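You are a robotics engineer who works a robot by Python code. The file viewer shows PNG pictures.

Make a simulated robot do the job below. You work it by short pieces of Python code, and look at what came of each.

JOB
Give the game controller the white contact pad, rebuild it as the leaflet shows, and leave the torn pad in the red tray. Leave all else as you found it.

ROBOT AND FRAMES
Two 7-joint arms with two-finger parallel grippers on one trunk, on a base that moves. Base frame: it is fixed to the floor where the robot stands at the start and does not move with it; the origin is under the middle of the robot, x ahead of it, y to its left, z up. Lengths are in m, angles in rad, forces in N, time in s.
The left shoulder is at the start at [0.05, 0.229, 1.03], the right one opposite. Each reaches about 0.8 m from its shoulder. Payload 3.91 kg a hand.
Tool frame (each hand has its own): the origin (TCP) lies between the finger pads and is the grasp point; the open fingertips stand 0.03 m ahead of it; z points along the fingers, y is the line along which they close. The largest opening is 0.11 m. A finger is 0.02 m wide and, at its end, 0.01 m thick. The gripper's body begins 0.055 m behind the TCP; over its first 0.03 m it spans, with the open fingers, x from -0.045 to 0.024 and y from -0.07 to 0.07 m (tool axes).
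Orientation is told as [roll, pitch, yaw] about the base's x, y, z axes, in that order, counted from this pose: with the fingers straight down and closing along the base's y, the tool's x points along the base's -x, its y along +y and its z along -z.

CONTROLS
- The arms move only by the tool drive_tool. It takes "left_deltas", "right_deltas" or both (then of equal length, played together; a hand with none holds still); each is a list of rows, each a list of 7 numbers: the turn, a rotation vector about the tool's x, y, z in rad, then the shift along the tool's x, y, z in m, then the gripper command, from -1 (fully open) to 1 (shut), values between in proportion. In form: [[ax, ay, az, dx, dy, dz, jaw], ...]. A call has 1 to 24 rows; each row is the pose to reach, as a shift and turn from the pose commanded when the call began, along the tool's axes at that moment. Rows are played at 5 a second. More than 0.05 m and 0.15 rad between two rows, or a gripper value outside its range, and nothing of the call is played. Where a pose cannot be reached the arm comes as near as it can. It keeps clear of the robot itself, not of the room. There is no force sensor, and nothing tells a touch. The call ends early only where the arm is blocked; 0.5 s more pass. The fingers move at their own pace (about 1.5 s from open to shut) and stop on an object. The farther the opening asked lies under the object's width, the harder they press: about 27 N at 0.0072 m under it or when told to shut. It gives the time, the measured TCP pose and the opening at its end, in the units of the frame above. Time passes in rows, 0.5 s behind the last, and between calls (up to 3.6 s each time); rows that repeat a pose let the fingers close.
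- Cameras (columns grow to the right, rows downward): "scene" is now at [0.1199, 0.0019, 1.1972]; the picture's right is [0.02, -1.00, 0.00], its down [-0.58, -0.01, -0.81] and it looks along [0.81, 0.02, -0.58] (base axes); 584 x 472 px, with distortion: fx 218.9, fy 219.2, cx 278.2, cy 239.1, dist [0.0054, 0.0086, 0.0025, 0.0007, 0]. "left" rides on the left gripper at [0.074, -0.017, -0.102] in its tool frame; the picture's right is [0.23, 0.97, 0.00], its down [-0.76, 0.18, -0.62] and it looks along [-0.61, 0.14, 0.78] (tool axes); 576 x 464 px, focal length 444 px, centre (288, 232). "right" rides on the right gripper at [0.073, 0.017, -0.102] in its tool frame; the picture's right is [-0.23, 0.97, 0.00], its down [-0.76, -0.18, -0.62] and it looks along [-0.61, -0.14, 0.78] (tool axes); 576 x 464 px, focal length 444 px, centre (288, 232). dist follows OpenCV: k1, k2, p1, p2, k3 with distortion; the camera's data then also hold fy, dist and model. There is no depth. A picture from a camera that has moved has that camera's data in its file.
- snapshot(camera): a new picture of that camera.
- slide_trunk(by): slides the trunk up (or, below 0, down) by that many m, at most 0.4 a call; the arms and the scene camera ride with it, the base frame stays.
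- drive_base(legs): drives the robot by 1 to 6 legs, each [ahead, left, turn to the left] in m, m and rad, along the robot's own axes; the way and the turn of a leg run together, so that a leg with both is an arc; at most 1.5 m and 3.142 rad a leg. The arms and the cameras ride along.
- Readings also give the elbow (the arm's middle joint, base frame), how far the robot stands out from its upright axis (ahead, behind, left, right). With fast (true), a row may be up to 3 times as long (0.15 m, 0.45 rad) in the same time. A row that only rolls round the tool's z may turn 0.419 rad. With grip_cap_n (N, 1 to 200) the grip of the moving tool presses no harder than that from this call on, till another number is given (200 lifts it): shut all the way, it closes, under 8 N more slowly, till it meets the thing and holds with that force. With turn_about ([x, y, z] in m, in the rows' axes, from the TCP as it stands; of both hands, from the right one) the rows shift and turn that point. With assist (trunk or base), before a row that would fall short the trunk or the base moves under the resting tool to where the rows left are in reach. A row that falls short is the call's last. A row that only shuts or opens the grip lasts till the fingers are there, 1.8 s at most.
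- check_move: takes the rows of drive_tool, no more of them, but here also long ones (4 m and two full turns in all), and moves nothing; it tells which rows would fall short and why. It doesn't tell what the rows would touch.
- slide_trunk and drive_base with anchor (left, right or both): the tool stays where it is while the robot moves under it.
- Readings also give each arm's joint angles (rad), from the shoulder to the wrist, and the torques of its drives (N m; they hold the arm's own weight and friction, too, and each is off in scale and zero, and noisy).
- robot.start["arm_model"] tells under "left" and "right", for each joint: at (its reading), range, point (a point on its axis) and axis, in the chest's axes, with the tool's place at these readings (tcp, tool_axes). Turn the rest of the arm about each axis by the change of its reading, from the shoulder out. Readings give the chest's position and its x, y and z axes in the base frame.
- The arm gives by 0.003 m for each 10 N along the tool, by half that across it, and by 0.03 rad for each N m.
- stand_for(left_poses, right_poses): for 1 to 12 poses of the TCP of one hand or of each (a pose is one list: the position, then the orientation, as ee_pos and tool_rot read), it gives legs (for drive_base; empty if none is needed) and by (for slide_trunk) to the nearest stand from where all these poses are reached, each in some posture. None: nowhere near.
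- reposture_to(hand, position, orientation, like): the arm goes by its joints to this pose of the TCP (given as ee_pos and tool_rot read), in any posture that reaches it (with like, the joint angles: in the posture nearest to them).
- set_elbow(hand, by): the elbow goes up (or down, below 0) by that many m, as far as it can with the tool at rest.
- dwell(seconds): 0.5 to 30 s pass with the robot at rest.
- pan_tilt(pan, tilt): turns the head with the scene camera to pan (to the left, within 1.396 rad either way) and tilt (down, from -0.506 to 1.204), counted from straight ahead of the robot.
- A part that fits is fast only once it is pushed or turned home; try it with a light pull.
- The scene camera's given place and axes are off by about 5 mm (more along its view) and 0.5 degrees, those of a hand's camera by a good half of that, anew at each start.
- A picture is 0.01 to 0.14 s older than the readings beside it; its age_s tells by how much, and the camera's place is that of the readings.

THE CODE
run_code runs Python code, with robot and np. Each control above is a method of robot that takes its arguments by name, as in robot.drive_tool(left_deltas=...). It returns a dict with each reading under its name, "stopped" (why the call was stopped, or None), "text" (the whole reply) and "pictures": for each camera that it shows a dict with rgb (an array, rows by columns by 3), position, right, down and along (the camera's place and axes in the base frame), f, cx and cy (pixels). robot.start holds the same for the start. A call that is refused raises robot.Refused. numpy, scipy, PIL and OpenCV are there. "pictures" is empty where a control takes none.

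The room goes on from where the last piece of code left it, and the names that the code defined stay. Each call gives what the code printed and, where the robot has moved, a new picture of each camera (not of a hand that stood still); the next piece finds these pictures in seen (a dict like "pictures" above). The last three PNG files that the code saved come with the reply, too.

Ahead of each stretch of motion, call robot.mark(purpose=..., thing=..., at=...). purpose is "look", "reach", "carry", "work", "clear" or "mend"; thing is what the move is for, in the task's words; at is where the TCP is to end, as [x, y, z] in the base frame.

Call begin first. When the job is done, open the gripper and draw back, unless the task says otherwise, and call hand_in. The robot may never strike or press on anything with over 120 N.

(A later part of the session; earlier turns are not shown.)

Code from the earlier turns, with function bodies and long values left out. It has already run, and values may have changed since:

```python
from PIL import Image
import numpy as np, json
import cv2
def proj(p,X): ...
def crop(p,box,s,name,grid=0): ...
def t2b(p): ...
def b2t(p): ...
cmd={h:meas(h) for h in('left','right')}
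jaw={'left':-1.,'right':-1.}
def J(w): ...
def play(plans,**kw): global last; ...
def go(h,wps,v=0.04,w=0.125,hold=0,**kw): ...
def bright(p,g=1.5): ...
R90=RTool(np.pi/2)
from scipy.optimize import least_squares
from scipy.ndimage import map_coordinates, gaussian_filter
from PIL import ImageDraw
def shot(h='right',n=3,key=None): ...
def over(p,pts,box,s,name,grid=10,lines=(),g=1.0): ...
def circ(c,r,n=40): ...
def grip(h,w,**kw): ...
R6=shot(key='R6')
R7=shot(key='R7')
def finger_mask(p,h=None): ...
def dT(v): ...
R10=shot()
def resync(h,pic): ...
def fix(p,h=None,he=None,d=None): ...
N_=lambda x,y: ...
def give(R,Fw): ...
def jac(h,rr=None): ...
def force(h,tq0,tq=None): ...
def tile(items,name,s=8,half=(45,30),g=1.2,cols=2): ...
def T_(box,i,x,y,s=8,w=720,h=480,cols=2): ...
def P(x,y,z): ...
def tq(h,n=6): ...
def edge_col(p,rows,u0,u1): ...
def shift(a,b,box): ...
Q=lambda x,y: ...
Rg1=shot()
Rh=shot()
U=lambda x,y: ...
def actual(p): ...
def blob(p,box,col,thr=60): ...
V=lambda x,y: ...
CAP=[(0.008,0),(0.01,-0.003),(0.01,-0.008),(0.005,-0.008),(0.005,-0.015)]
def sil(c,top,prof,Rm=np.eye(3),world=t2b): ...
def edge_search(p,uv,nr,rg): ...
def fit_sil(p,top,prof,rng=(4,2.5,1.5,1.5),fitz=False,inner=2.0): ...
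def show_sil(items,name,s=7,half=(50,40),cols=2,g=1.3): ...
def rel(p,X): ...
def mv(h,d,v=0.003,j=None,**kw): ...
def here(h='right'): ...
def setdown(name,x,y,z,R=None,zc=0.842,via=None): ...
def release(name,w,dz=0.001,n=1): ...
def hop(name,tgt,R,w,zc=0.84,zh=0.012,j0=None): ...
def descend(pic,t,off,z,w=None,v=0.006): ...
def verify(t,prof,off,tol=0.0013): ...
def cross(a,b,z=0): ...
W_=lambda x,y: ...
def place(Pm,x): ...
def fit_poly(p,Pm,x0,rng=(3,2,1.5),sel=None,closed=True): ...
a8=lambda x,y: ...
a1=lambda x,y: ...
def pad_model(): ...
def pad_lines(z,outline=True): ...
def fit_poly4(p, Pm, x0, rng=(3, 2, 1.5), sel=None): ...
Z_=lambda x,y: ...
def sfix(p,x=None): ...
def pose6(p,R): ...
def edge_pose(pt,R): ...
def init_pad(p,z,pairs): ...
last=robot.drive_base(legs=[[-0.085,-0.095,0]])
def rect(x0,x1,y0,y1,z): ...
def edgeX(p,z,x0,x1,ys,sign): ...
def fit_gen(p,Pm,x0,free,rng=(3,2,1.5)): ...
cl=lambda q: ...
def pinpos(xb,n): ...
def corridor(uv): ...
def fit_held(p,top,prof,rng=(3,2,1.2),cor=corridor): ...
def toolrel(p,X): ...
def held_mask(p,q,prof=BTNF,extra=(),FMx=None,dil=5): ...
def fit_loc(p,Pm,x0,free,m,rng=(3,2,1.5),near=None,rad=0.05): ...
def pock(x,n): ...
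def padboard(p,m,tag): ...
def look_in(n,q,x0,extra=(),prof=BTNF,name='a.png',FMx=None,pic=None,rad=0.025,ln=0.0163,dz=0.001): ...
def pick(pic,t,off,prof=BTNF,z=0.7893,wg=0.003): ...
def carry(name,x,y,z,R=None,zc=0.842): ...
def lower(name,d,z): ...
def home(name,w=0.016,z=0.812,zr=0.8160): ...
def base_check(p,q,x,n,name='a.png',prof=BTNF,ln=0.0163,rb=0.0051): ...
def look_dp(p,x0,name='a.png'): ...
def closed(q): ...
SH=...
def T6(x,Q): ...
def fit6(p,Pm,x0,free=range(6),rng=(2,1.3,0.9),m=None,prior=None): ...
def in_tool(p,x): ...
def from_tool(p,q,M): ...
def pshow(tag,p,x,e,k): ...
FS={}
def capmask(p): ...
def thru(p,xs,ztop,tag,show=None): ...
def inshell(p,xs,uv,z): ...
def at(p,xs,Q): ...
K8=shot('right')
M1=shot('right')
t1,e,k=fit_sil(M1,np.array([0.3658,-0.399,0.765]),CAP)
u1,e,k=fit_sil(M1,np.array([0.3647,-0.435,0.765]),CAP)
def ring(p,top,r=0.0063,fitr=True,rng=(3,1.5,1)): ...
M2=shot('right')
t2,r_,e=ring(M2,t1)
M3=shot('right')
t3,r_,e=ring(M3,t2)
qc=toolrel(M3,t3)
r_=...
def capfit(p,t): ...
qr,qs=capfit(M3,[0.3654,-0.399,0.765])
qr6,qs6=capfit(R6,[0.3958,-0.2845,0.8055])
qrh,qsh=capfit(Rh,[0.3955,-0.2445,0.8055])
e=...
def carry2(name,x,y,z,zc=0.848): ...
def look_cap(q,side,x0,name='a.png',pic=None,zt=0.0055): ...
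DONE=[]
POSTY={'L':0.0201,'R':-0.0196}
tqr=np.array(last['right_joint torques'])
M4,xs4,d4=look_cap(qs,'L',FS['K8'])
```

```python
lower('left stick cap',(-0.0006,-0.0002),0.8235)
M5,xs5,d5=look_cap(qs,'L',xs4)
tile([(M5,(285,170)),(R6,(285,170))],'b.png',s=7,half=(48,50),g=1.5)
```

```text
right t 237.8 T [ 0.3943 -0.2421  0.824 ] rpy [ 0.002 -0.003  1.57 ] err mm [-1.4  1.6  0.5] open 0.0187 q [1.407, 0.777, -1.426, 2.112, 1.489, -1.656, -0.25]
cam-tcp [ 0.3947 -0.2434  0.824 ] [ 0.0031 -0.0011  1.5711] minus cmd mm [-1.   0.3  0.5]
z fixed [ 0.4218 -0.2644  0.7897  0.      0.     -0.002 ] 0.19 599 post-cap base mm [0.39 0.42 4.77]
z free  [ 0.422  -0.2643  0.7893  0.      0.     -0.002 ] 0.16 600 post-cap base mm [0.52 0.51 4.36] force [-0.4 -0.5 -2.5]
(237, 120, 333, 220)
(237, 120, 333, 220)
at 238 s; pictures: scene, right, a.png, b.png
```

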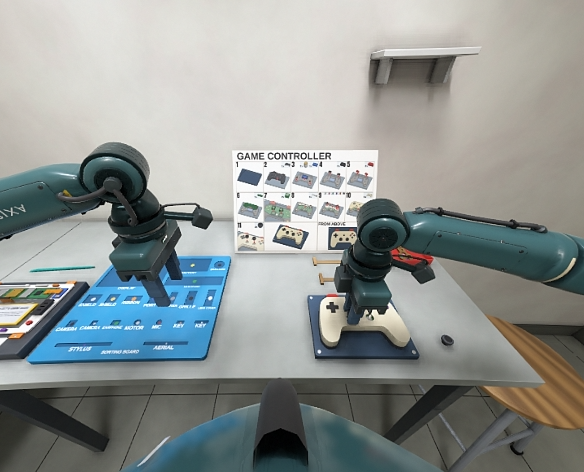

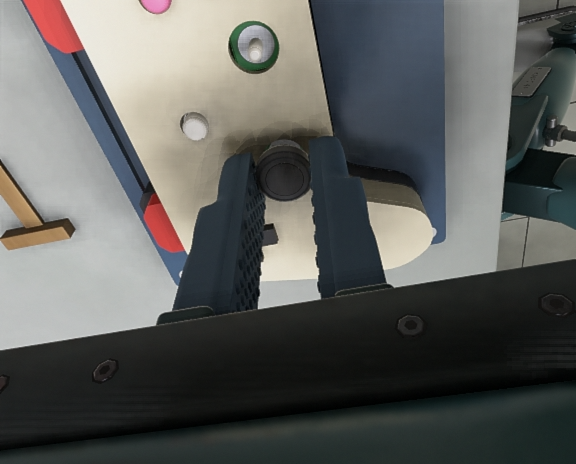

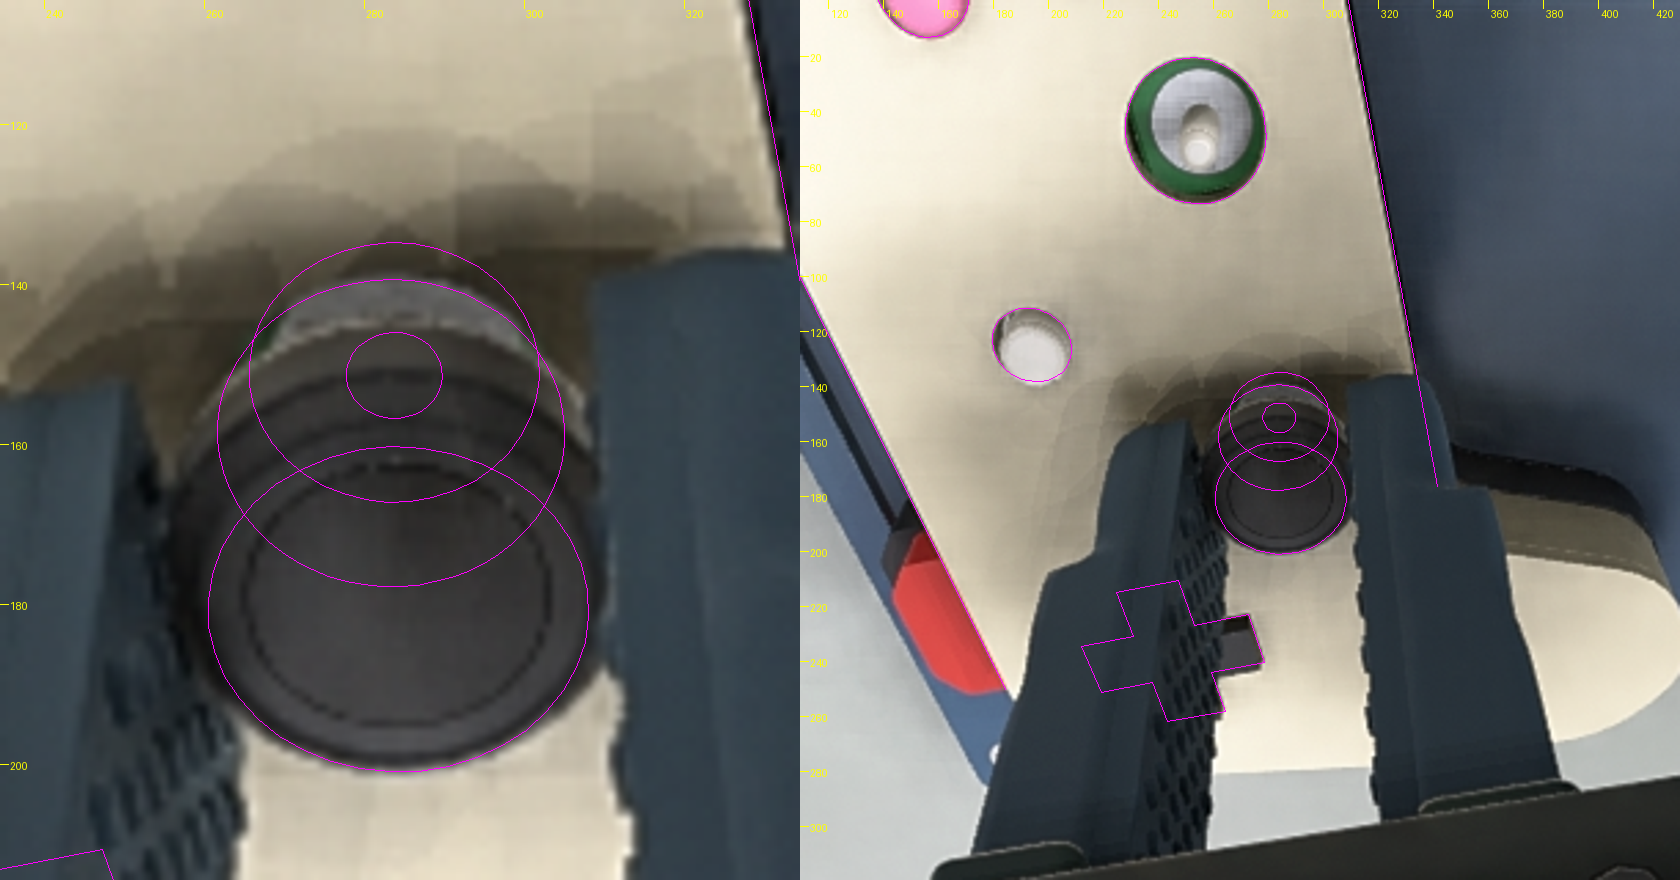

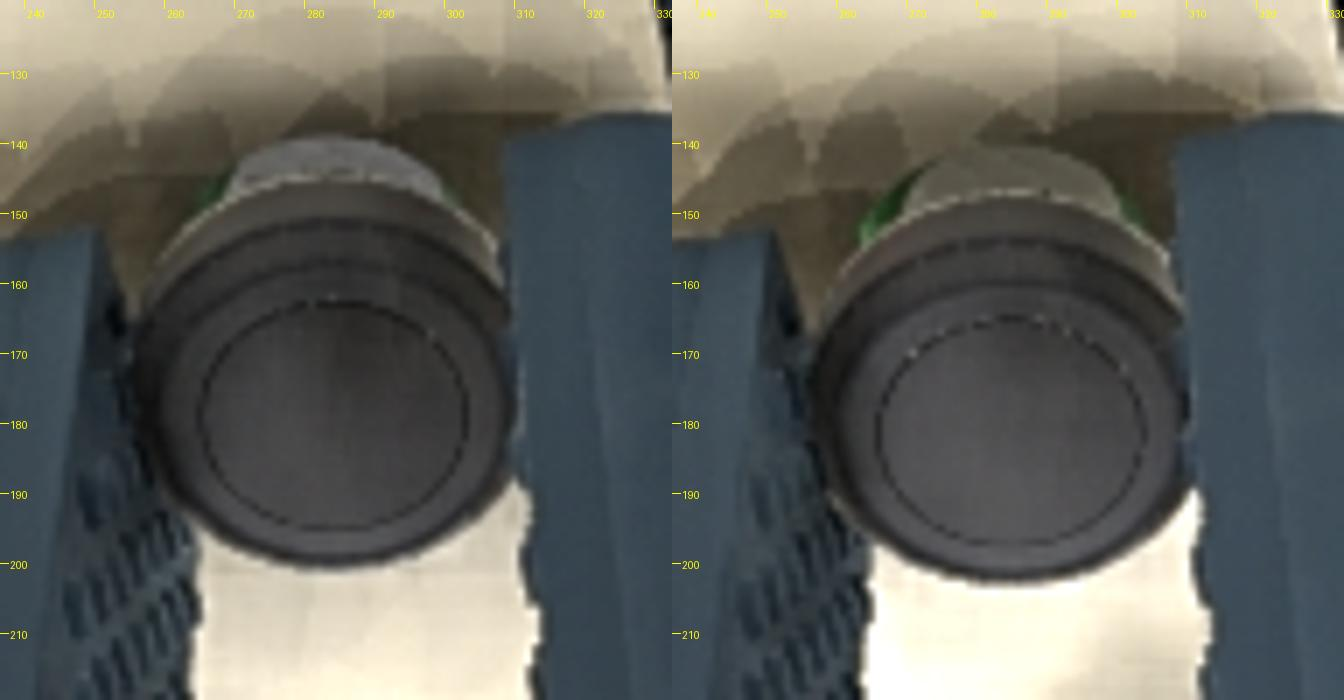

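```python
p_=here();R=cmd['right'][1];q=(p_[0]+0.0004,p_[1]+0.0001);j=jaw['right']
robot.mark(purpose="work",thing="left stick cap",at=P(*q,0.8238).tolist())
play({'right':[(P(*q,z_),R,j) for z_ in (0.8210,0.8185,0.8165)]})
M6,xs6,d6=look_cap(qs,'L',xs5,name='c.png')
play({'right':[(P(*q,z_),R,j) for z_ in (0.8205,0.8245,0.8268)]})
M7,xs7,d7=look_cap(qs,'L',xs6,name='c.png')
for nm_,bx in [('hole by cap',(262,134,306,150)),('stick R',(226,18,282,76)),('white',(178,108,212,144)),('rest',(0,190,80,255)),('jig dot',(425,220,448,250))]:
    print(nm_,shift(M5,M6,bx),shift(M6,M7,bx))
tile([(M5,(285,170)),(M6,(285,170)),(M7,(285,170))],'b.png',s=6,half=(46,50),g=1.5,cols=3)
```

```text
right t 238.6 T [ 0.3961 -0.2426  0.8231] rpy [-0.001  0.002  1.57 ] err mm [-0.   1.   6.6] open 0.0187 q [1.403, 0.773, -1.428, 2.112, 1.48, -1.655, -0.248]
cam-tcp [ 0.395  -0.2432  0.823 ] [-0.0036  0.0011  1.5699] minus cmd mm [-1.1  0.4  6.5]
z fixed [ 0.4229 -0.2648  0.7897  0.      0.     -0.0031] 0.13 594 post-cap base mm [0.18 0.14 5.74]
z free  [ 0.4228 -0.2649  0.7899  0.      0.     -0.003 ] 0.11 594 post-cap base mm [0.12 0.1  5.93] force [  2.2   2.2 -16.6]
right t 239.6 T [ 0.3967 -0.2432  0.8267] rpy [0.004 0.    1.571] err mm [ 0.6  0.4 -0.1] open 0.0187 q [1.408, 0.775, -1.421, 2.11, 1.492, -1.662, -0.25]
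cam-tcp [ 0.3956 -0.2438  0.8257] [ 0.0039 -0.002   1.5709] minus cmd mm [-0.5 -0.2 -1.1]
z fixed [ 0.4234 -0.2648  0.7897  0.      0.     -0.0028] 0.27 602 post-cap base mm [0.38 0.72 2.59]
z free  [ 0.4232 -0.265   0.7904  0.      0.     -0.0028] 0.15 601 post-cap base mm [0.19 0.57 3.26] force [-0.5 -0.3  2.3]
hole by cap (array([0.06, 0.4 ], dtype=float32), 0.883) (array([ 0.5 , -0.21], dtype=float32), 0.768)
stick R (array([ 0.64, -0.56], dtype=float32), 0.98) (array([ 0.4 , -1.05], dtype=float32), 0.943)
white (array([0.09, 0.42], dtype=float32), 0.929) (array([ 1.41, -1.97], dtype=float32), 0.923)
rest (array([-0.12,  0.34], dtype=float32), 0.98) (array([ 1.49, -1.35], dtype=float32), 0.982)
jig dot (array([1.99, 1.65], dtype=float32), 0.996) (array([-1.79, -2.97], dtype=float32), 0.995)
(239, 120, 331, 220)
(239, 120, 331, 220)
(239, 120, 331, 220)
at 240 s; pictures: scene, c.png, b.png
```

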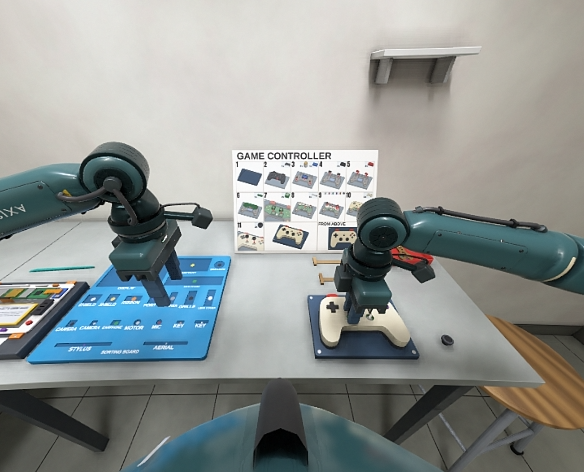

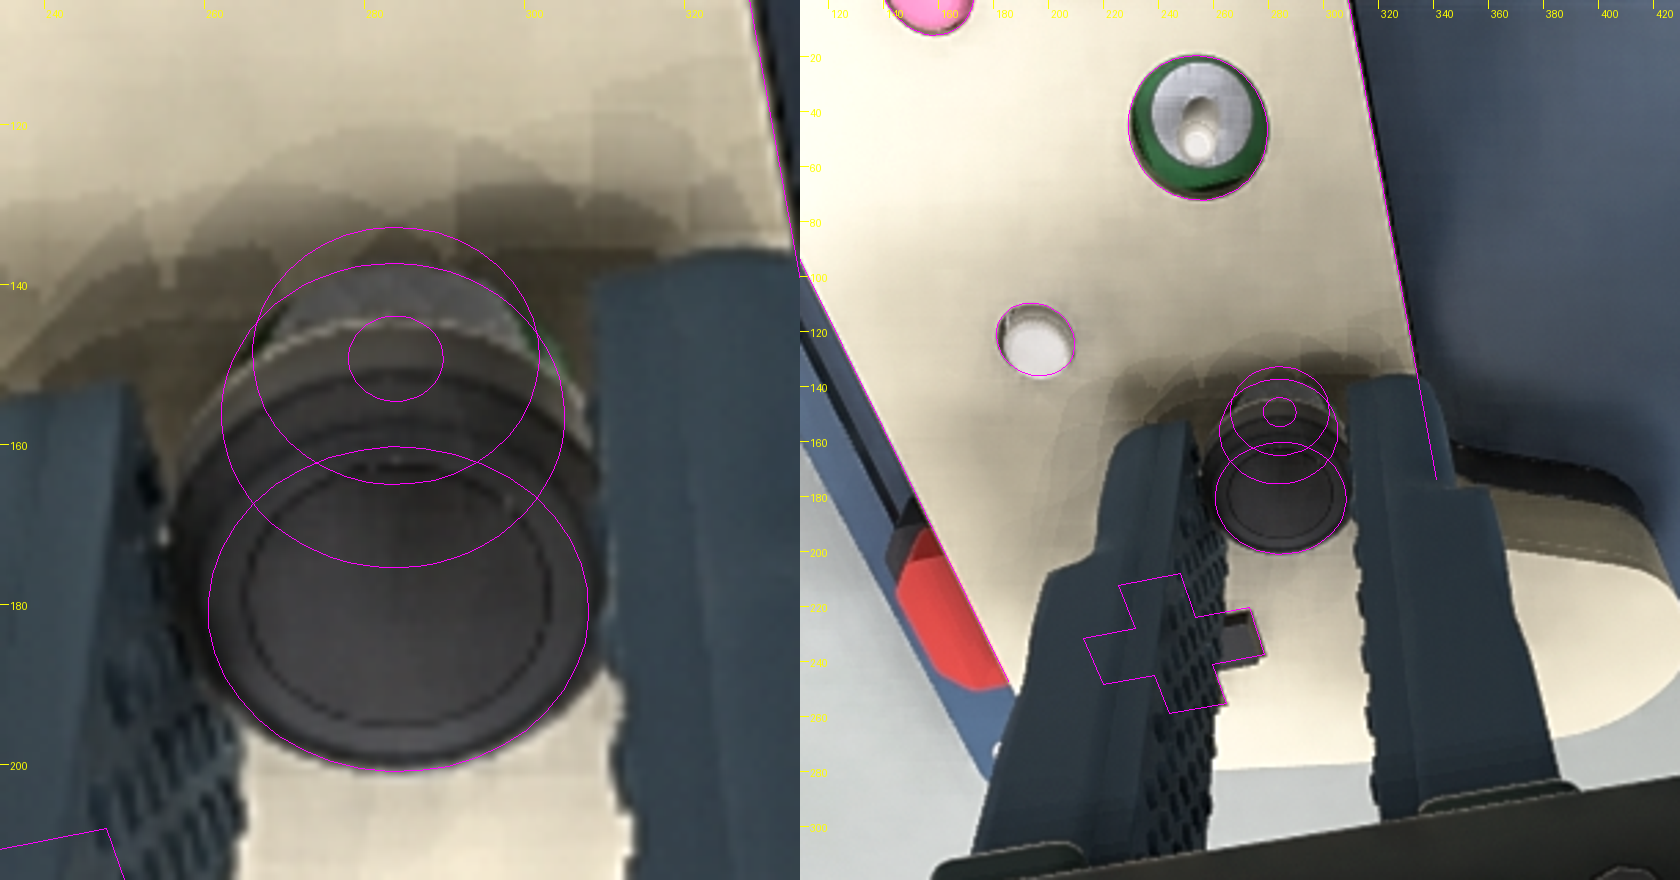

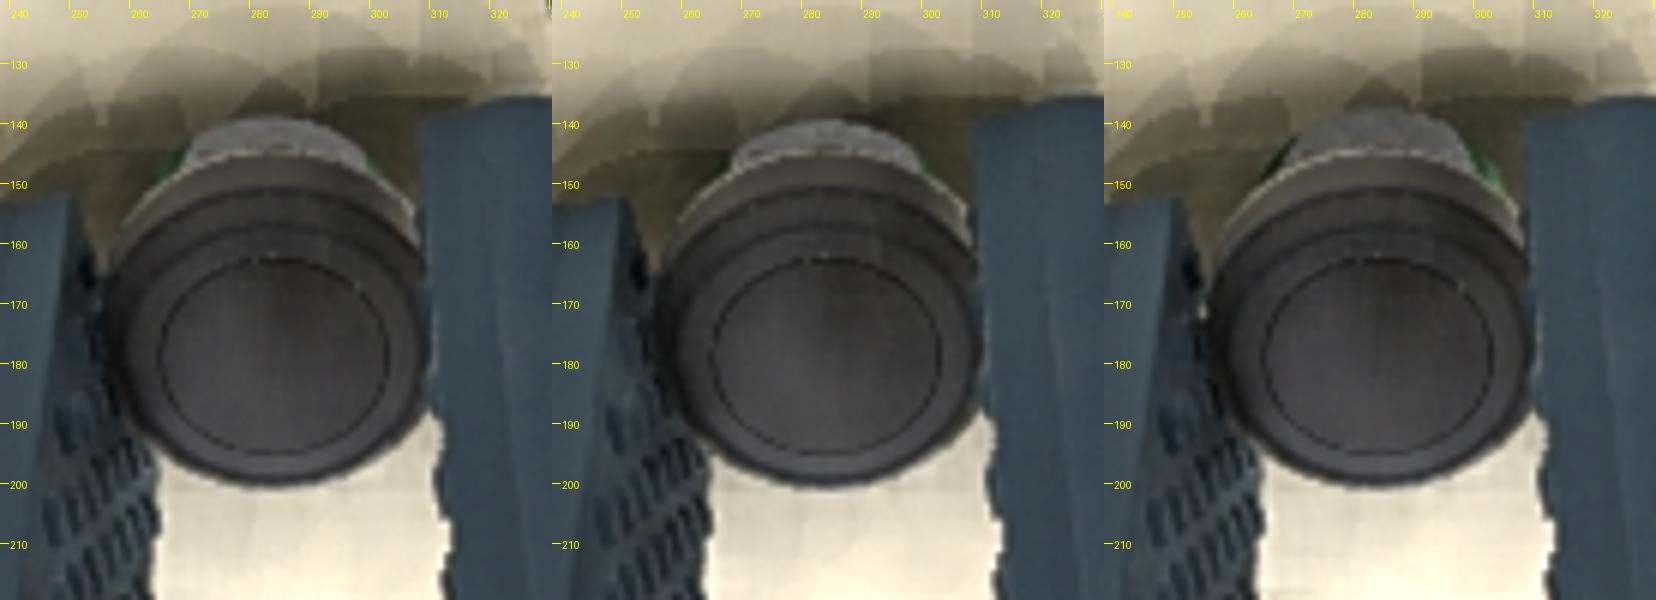

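```python
ims=[]
for p,xs in [(M4,xs4),(M6,xs6),(M7,xs7)]:
    Pp,Rr_=actual(p);top=b2t(Pp+Rr_@qs)
    stay=T6(xs,[[-0.0271,0.0201,-0.006]])[0];come=b2t(Pp+Rr_@(qs+[0,0,0.0207]))
    print(stay,come)
    crop(bright(p,2.2),(255,125,315,165),14,'t1.png',10);im=Image.open('t1.png').copy();d=ImageDraw.Draw(im);c=fix(p)
    for X,col in [(stay,(255,0,255)),(come,(0,255,255))]:
        for u,v in proj(c,t2b(np.array(circ(X,0.006,60)))): x_,y_=(u+.5-255)*14,(v+.5-125)*14;d.ellipse([x_-1.5,y_-1.5,x_+1.5,y_+1.5],fill=col)
    crop(bright(p,1.2),(222,10,282,80),8,'t2.png',10);ims.append((im,Image.open('t2.png').copy()))
W=Image.new('RGB',(1320,1680))
for i,(a,b) in enumerate(ims): W.paste(a,(0,560*i));W.paste(b,(840,560*i))
W.save('a.png');import os;os.remove('t1.png');os.remove('t2.png')
```

```text
[ 0.3958 -0.2445  0.7837] [ 0.3967 -0.2441  0.7921]
[ 0.3958 -0.2447  0.7837] [ 0.3957 -0.2448  0.7838]
[ 0.3964 -0.2446  0.7837] [ 0.396  -0.2453  0.7869]
at 240 s; pictures: a.png
```

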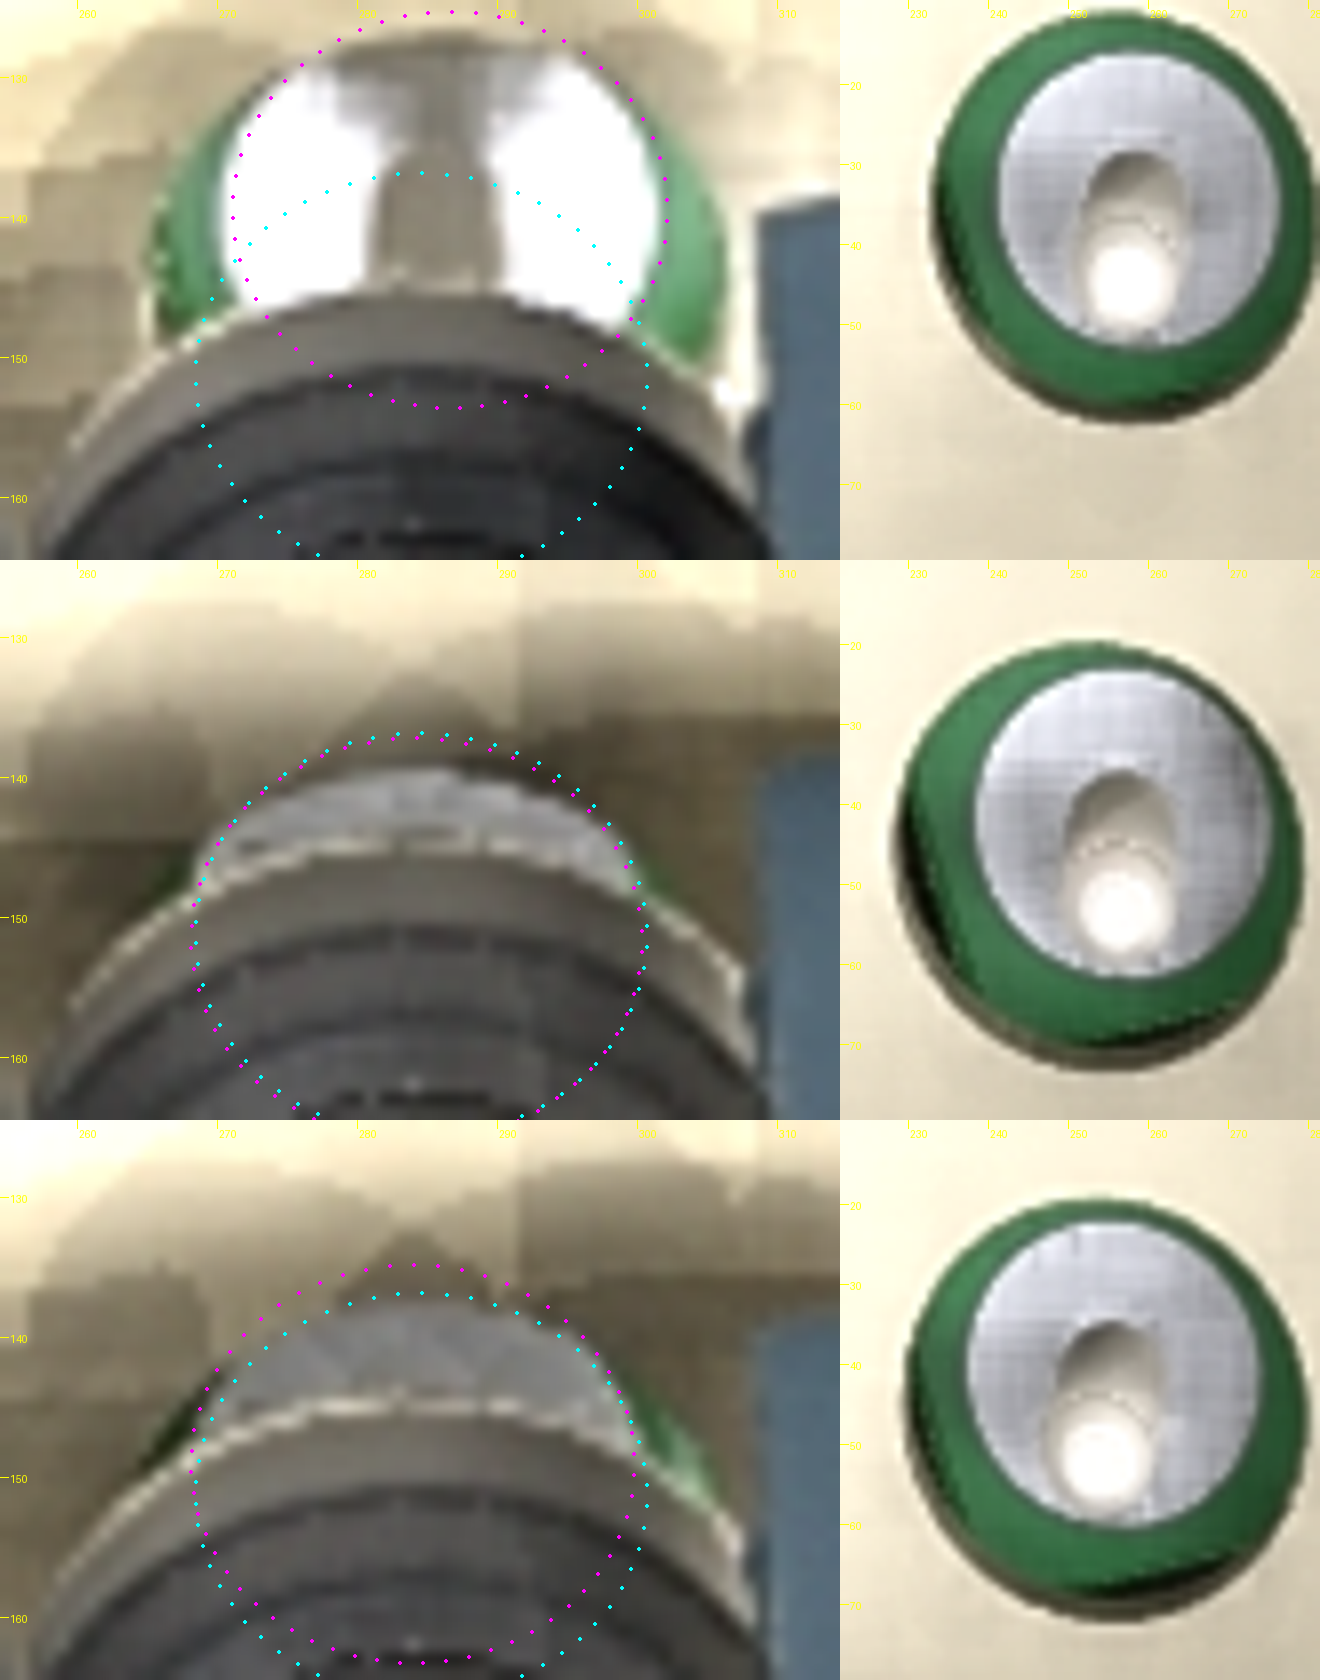

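```python
p_=here();R=cmd['right'][1];j=jaw['right']
play({'right':[(P(p_[0],p_[1],0.8290),R,j)]})
M8,xs8,d8=look_cap(qs,'L',xs7,name='c.png')
for nm_,bx in [('stick R',(226,18,282,76)),('white',(178,108,212,144)),('rest',(0,190,80,255)),('jig dot',(425,220,448,250)),('dpad',(264,218,284,246))]:
    print(nm_,shift(M7,M8,bx))
tile([(M6,(285,170)),(M7,(285,170)),(M8,(285,170)),(R6,(285,170)),(R7,(285,170)),(R10,(285,170))],'b.png',s=6,half=(46,50),g=1.5,cols=3)
```

```text
right t 240.0 T [ 0.3958 -0.2441  0.828 ] rpy [0.004 0.    1.571] err mm [-0.3 -0.5 -1. ] open 0.0187 q [1.41, 0.775, -1.419, 2.112, 1.496, -1.663, -0.25]
cam-tcp [ 0.3958 -0.2446  0.8274] [ 0.0036 -0.0004  1.5722] minus cmd mm [-0.3 -1.  -1.6]
z fixed [ 0.4235 -0.2655  0.7897  0.      0.     -0.0071] 0.35 602 post-cap base mm [0.88 1.03 1.1 ]
z free  [ 0.4229 -0.2658  0.7911  0.      0.     -0.0044] 0.15 599 post-cap base mm [0.27 0.62 2.46] force [-0.9 -0.1  4.1]
stick R (array([ 0.23, -0.59], dtype=float32), 0.989)
white (array([ 0.35, -0.99], dtype=float32), 0.936)
rest (array([ 1.25, -1.2 ], dtype=float32), 0.984)
jig dot (array([-0.55, -1.16], dtype=float32), 0.988)
dpad (array([-0.15, -0.6 ], dtype=float32), 0.998)
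(239, 120, 331, 220)
(239, 120, 331, 220)
(239, 120, 331, 220)
(239, 120, 331, 220)
(239, 120, 331, 220)
(239, 120, 331, 220)
at 240 s; pictures: scene, c.png, b.png
```

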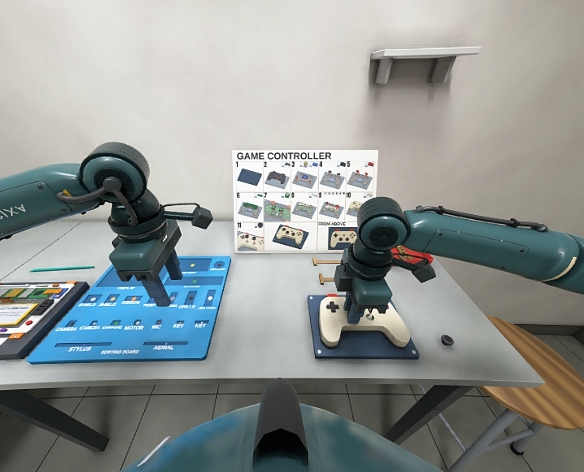

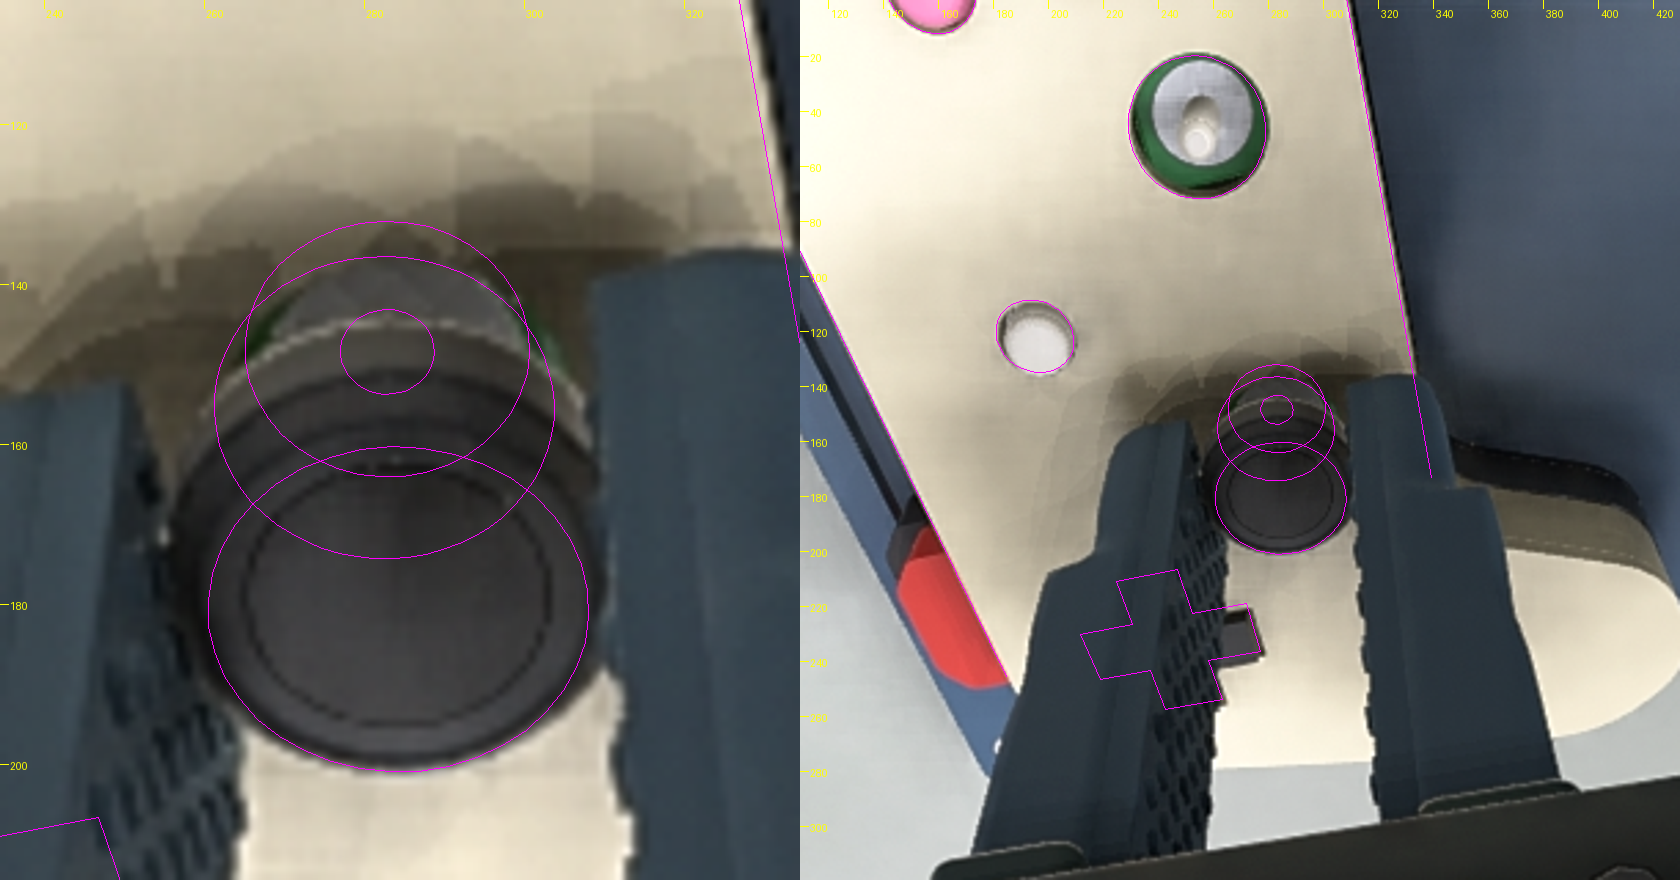

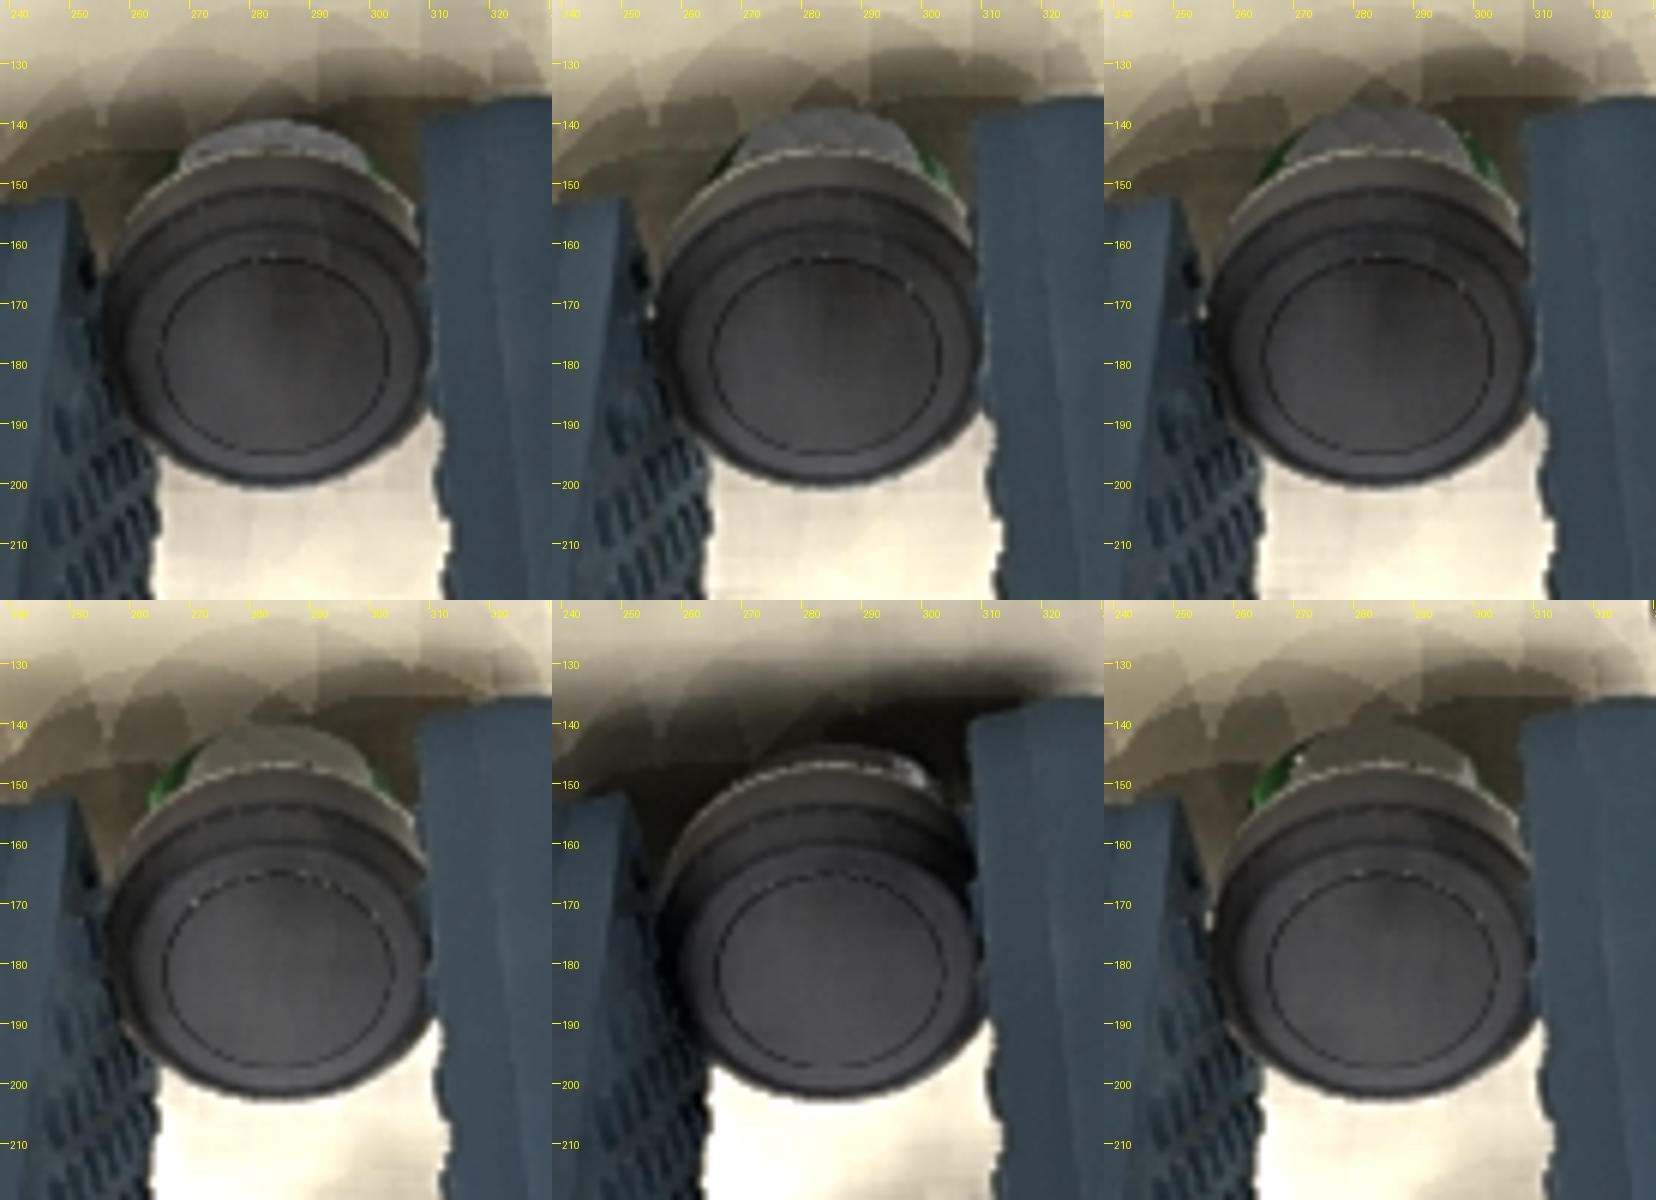

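```python
ims=[]
for p in [M7,M8]:
    Pp,Rr_=actual(p);c=fix(p)
    stay=T6(xs6,[[-0.0271,0.0201,-0.006]])[0]+[0.0003,-0.0003,0];come=b2t(Pp+Rr_@(qs+[0,0,0.0207]))
    crop(bright(p,2.4),(257,128,311,160),16,'t1.png',10);im=Image.open('t1.png').copy();im0=im.copy();d=ImageDraw.Draw(im)
    for X,col in [(stay,(255,0,255)),(come,(0,255,255))]:
        for u,v in proj(c,t2b(np.array(circ(X,0.006,60)))): x_,y_=(u+.5-257)*16,(v+.5-128)*16;d.ellipse([x_-1.5,y_-1.5,x_+1.5,y_+1.5],fill=col)
    ims.append((im,im0))
    m=finger_mask(p).astype(np.uint8);cv2.fillPoly(m,[np.round(sil(c,b2t(Pp+Rr_@qs),CAP)[0]).astype(np.int32)],1)
W=Image.new('RGB',(1728,1024))
for i,(a,b) in enumerate(ims): W.paste(a,(0,512*i));W.paste(b,(864,512*i))
W.save('a.png');os.remove('t1.png')
for tag,p,xs in [('M5',M5,xs5),('M6',M6,xs6),('M7',M7,xs7),('M8',M8,xs8)]:
    Pp,Rr_=actual(p);c=fix(p);m=finger_mask(p).astype(np.uint8);cv2.fillPoly(m,[np.round(sil(c,b2t(Pp+Rr_@qs),CAP)[0]).astype(np.int32)],1)
    x,e,k=fit6(p,SH,xs,m=cv2.dilate(m,np.ones((3,3),np.uint8))>0);hl=T6(x,[[-0.027,0.02,0]])[0];print(tag,(x*1000).round(1),e,'left hole z',hl[2].round(4),'cap top over it',((b2t(Pp+Rr_@qs)-hl)*1000).round(2))
```

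```text
M5 [ 422.  -264.1  789.     2.5  -11.4   -1.5] 0.11 left hole z 0.7888 cap top over it [-0.57 -0.56 16.64]
M6 [ 422.8 -264.7  789.6    3.6  -11.6   -2. ] 0.1 left hole z 0.7894 cap top over it [-0.27 -0.12 15.07]
M7 [ 423.2 -264.8  790.1    6.8  -12.7   -1. ] 0.1 left hole z 0.7899 cap top over it [-0.2  -0.65 17.69]
M8 [ 422.9 -265.6  790.9   10.6  -10.4   -0.8] 0.1 left hole z 0.7908 cap top over it [-0.23 -0.65 18.26]
at 240 s; pictures: a.png
```

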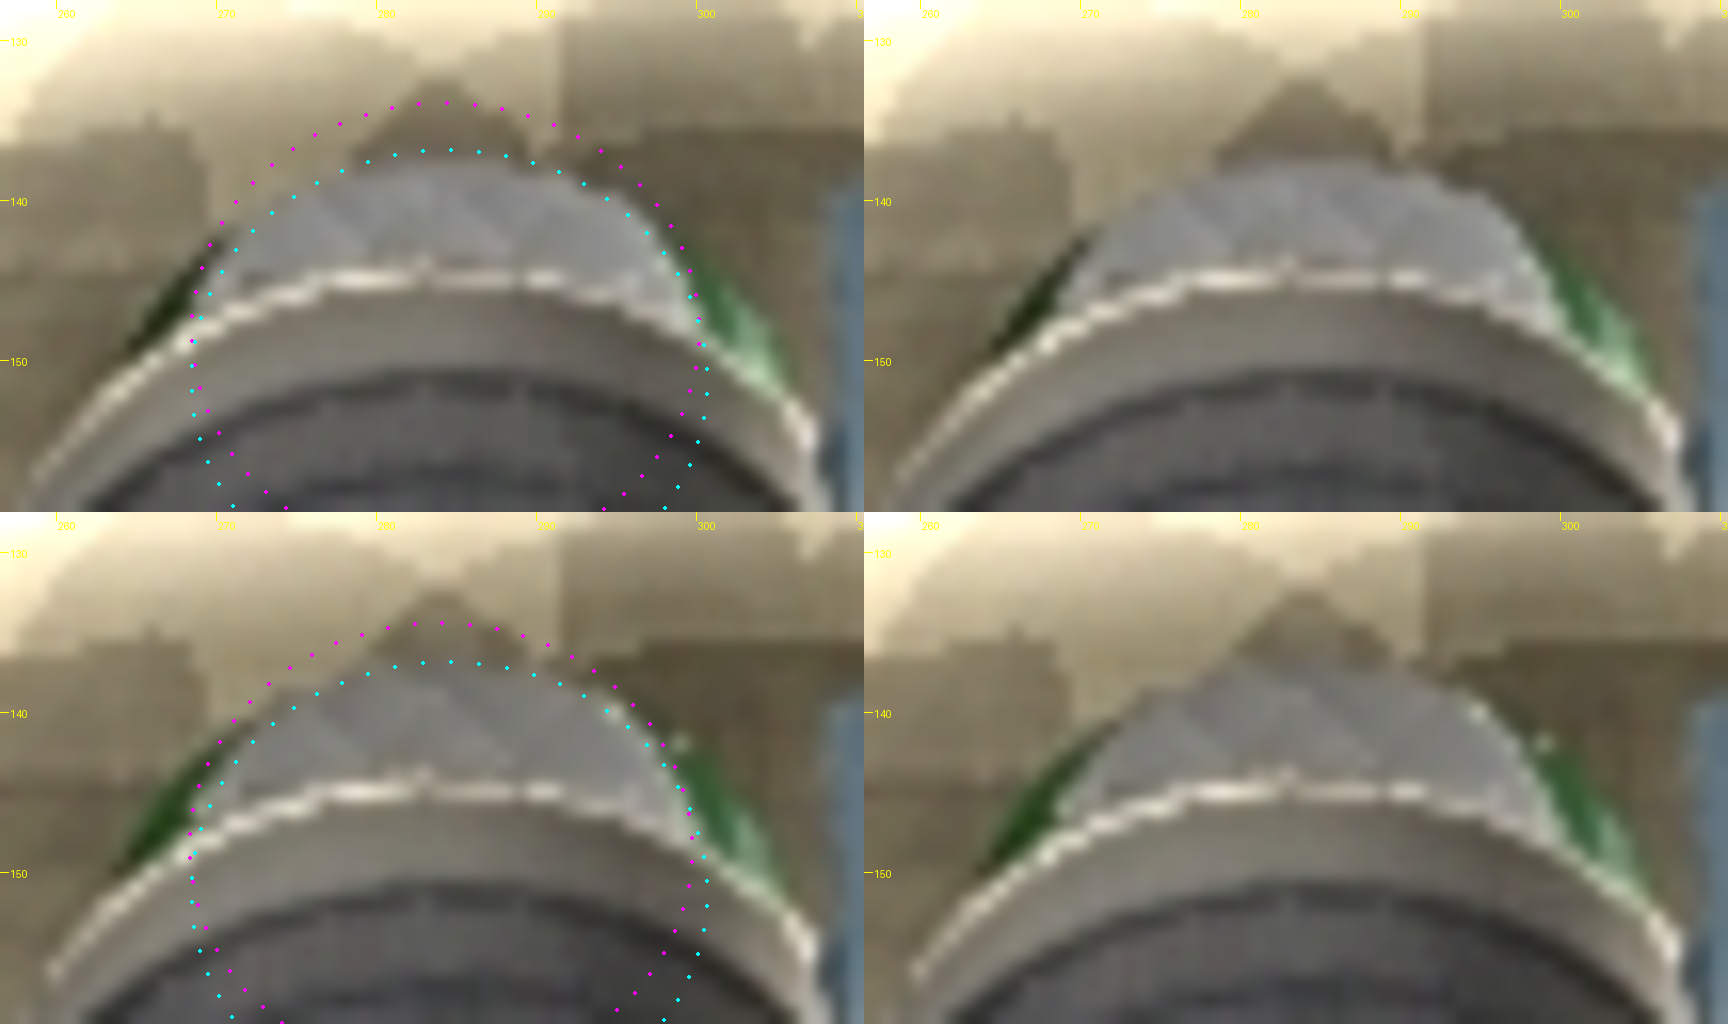

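```python
p_=here();R=cmd['right'][1];j=jaw['right']
play({'right':[(P(p_[0],p_[1],z_),R,j) for z_ in (0.8255,0.8220,0.8185)]})
M9,xs9,d9=look_cap(qs,'L',xs6,name='c.png')
robot.mark(purpose="clear",thing="left stick cap",at=P(p_[0],p_[1],0.845).tolist())
play({'right':[(P(p_[0],p_[1],0.8228),R,j),(P(p_[0],p_[1],0.8236),R,J(0.030)),(P(p_[0],p_[1],0.8243),R,J(0.030))]})
M10=shot('right')
hop('right stick cap',[0.3646,-0.4343,0.7842],R90,0.031,zc=0.852,zh=0.015)
N1=shot('right'); t1,e,k=fit_sil(N1,u1,CAP); print(t1,e,k,rel(N1,t1))
tile([(M6,(195,125)),(M8,(195,125)),(M9,(195,125)),(M6,(272,232)),(M8,(272,232)),(M9,(272,232))],'a.png',s=12,half=(22,20),g=1.1,cols=3)
tile([(M9,(285,170)),(M10,(285,170)),(N1,(285,160))],'b.png',s=6,half=(46,50),g=1.5,cols=3)
```

```text
right t 240.9 T [ 0.3972 -0.2426  0.8239] rpy [-0.001  0.     1.57 ] err mm [1.1 1.  5.4] open 0.0187 q [1.401, 0.773, -1.424, 2.11, 1.48, -1.656, -0.25]
cam-tcp [ 0.3958 -0.2421  0.8234] [-0.001   0.001   1.5722] minus cmd mm [-0.3  1.5  4.9]
z fixed [ 0.4236 -0.2645  0.7897  0.      0.     -0.0024] 0.21 595 post-cap base mm [ 0.05 -0.04  5.11]
z free  [ 0.4235 -0.2646  0.7902  0.      0.     -0.0019] 0.15 592 post-cap base mm [-0.12 -0.16  5.64] force [  1.4   1.3 -10.5]
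right t 242.2 T [ 0.3975 -0.2426  0.8241] rpy [0.001 0.    1.57 ] err mm [ 1.4  1.  -0.2] open 0.0296 q [1.401, 0.773, -1.422, 2.112, 1.482, -1.658, -0.248]
cam-tcp [ 0.3959 -0.2423  0.8236] [-0.0006  0.0008  1.5721] minus cmd mm [-0.2  1.3 -0.7]
right t 245.2 T [ 0.3645 -0.4335  0.7988] rpy [-0.001 -0.005  1.57 ] err mm [-0.1  0.8 -0.4] open 0.0306 q [1.279, 1.417, -1.398, 2.192, 1.47, -1.499, -0.799]
cam-tcp [ 0.3631 -0.4326  0.7969] [-0.0028 -0.0025  1.5721] minus cmd mm [-1.5  1.7 -2.3]
[ 0.3645 -0.4353  0.765 ] 0.27 158 [ 0.0008 -0.0023 -0.0329]
(173, 105, 217, 145)
(173, 105, 217, 145)
(173, 105, 217, 145)
(250, 212, 294, 252)
(250, 212, 294, 252)
(250, 212, 294, 252)
(239, 120, 331, 220)
(239, 120, 331, 220)
(239, 110, 331, 210)
at 245 s; pictures: scene, right, c.png, a.png, b.png
```

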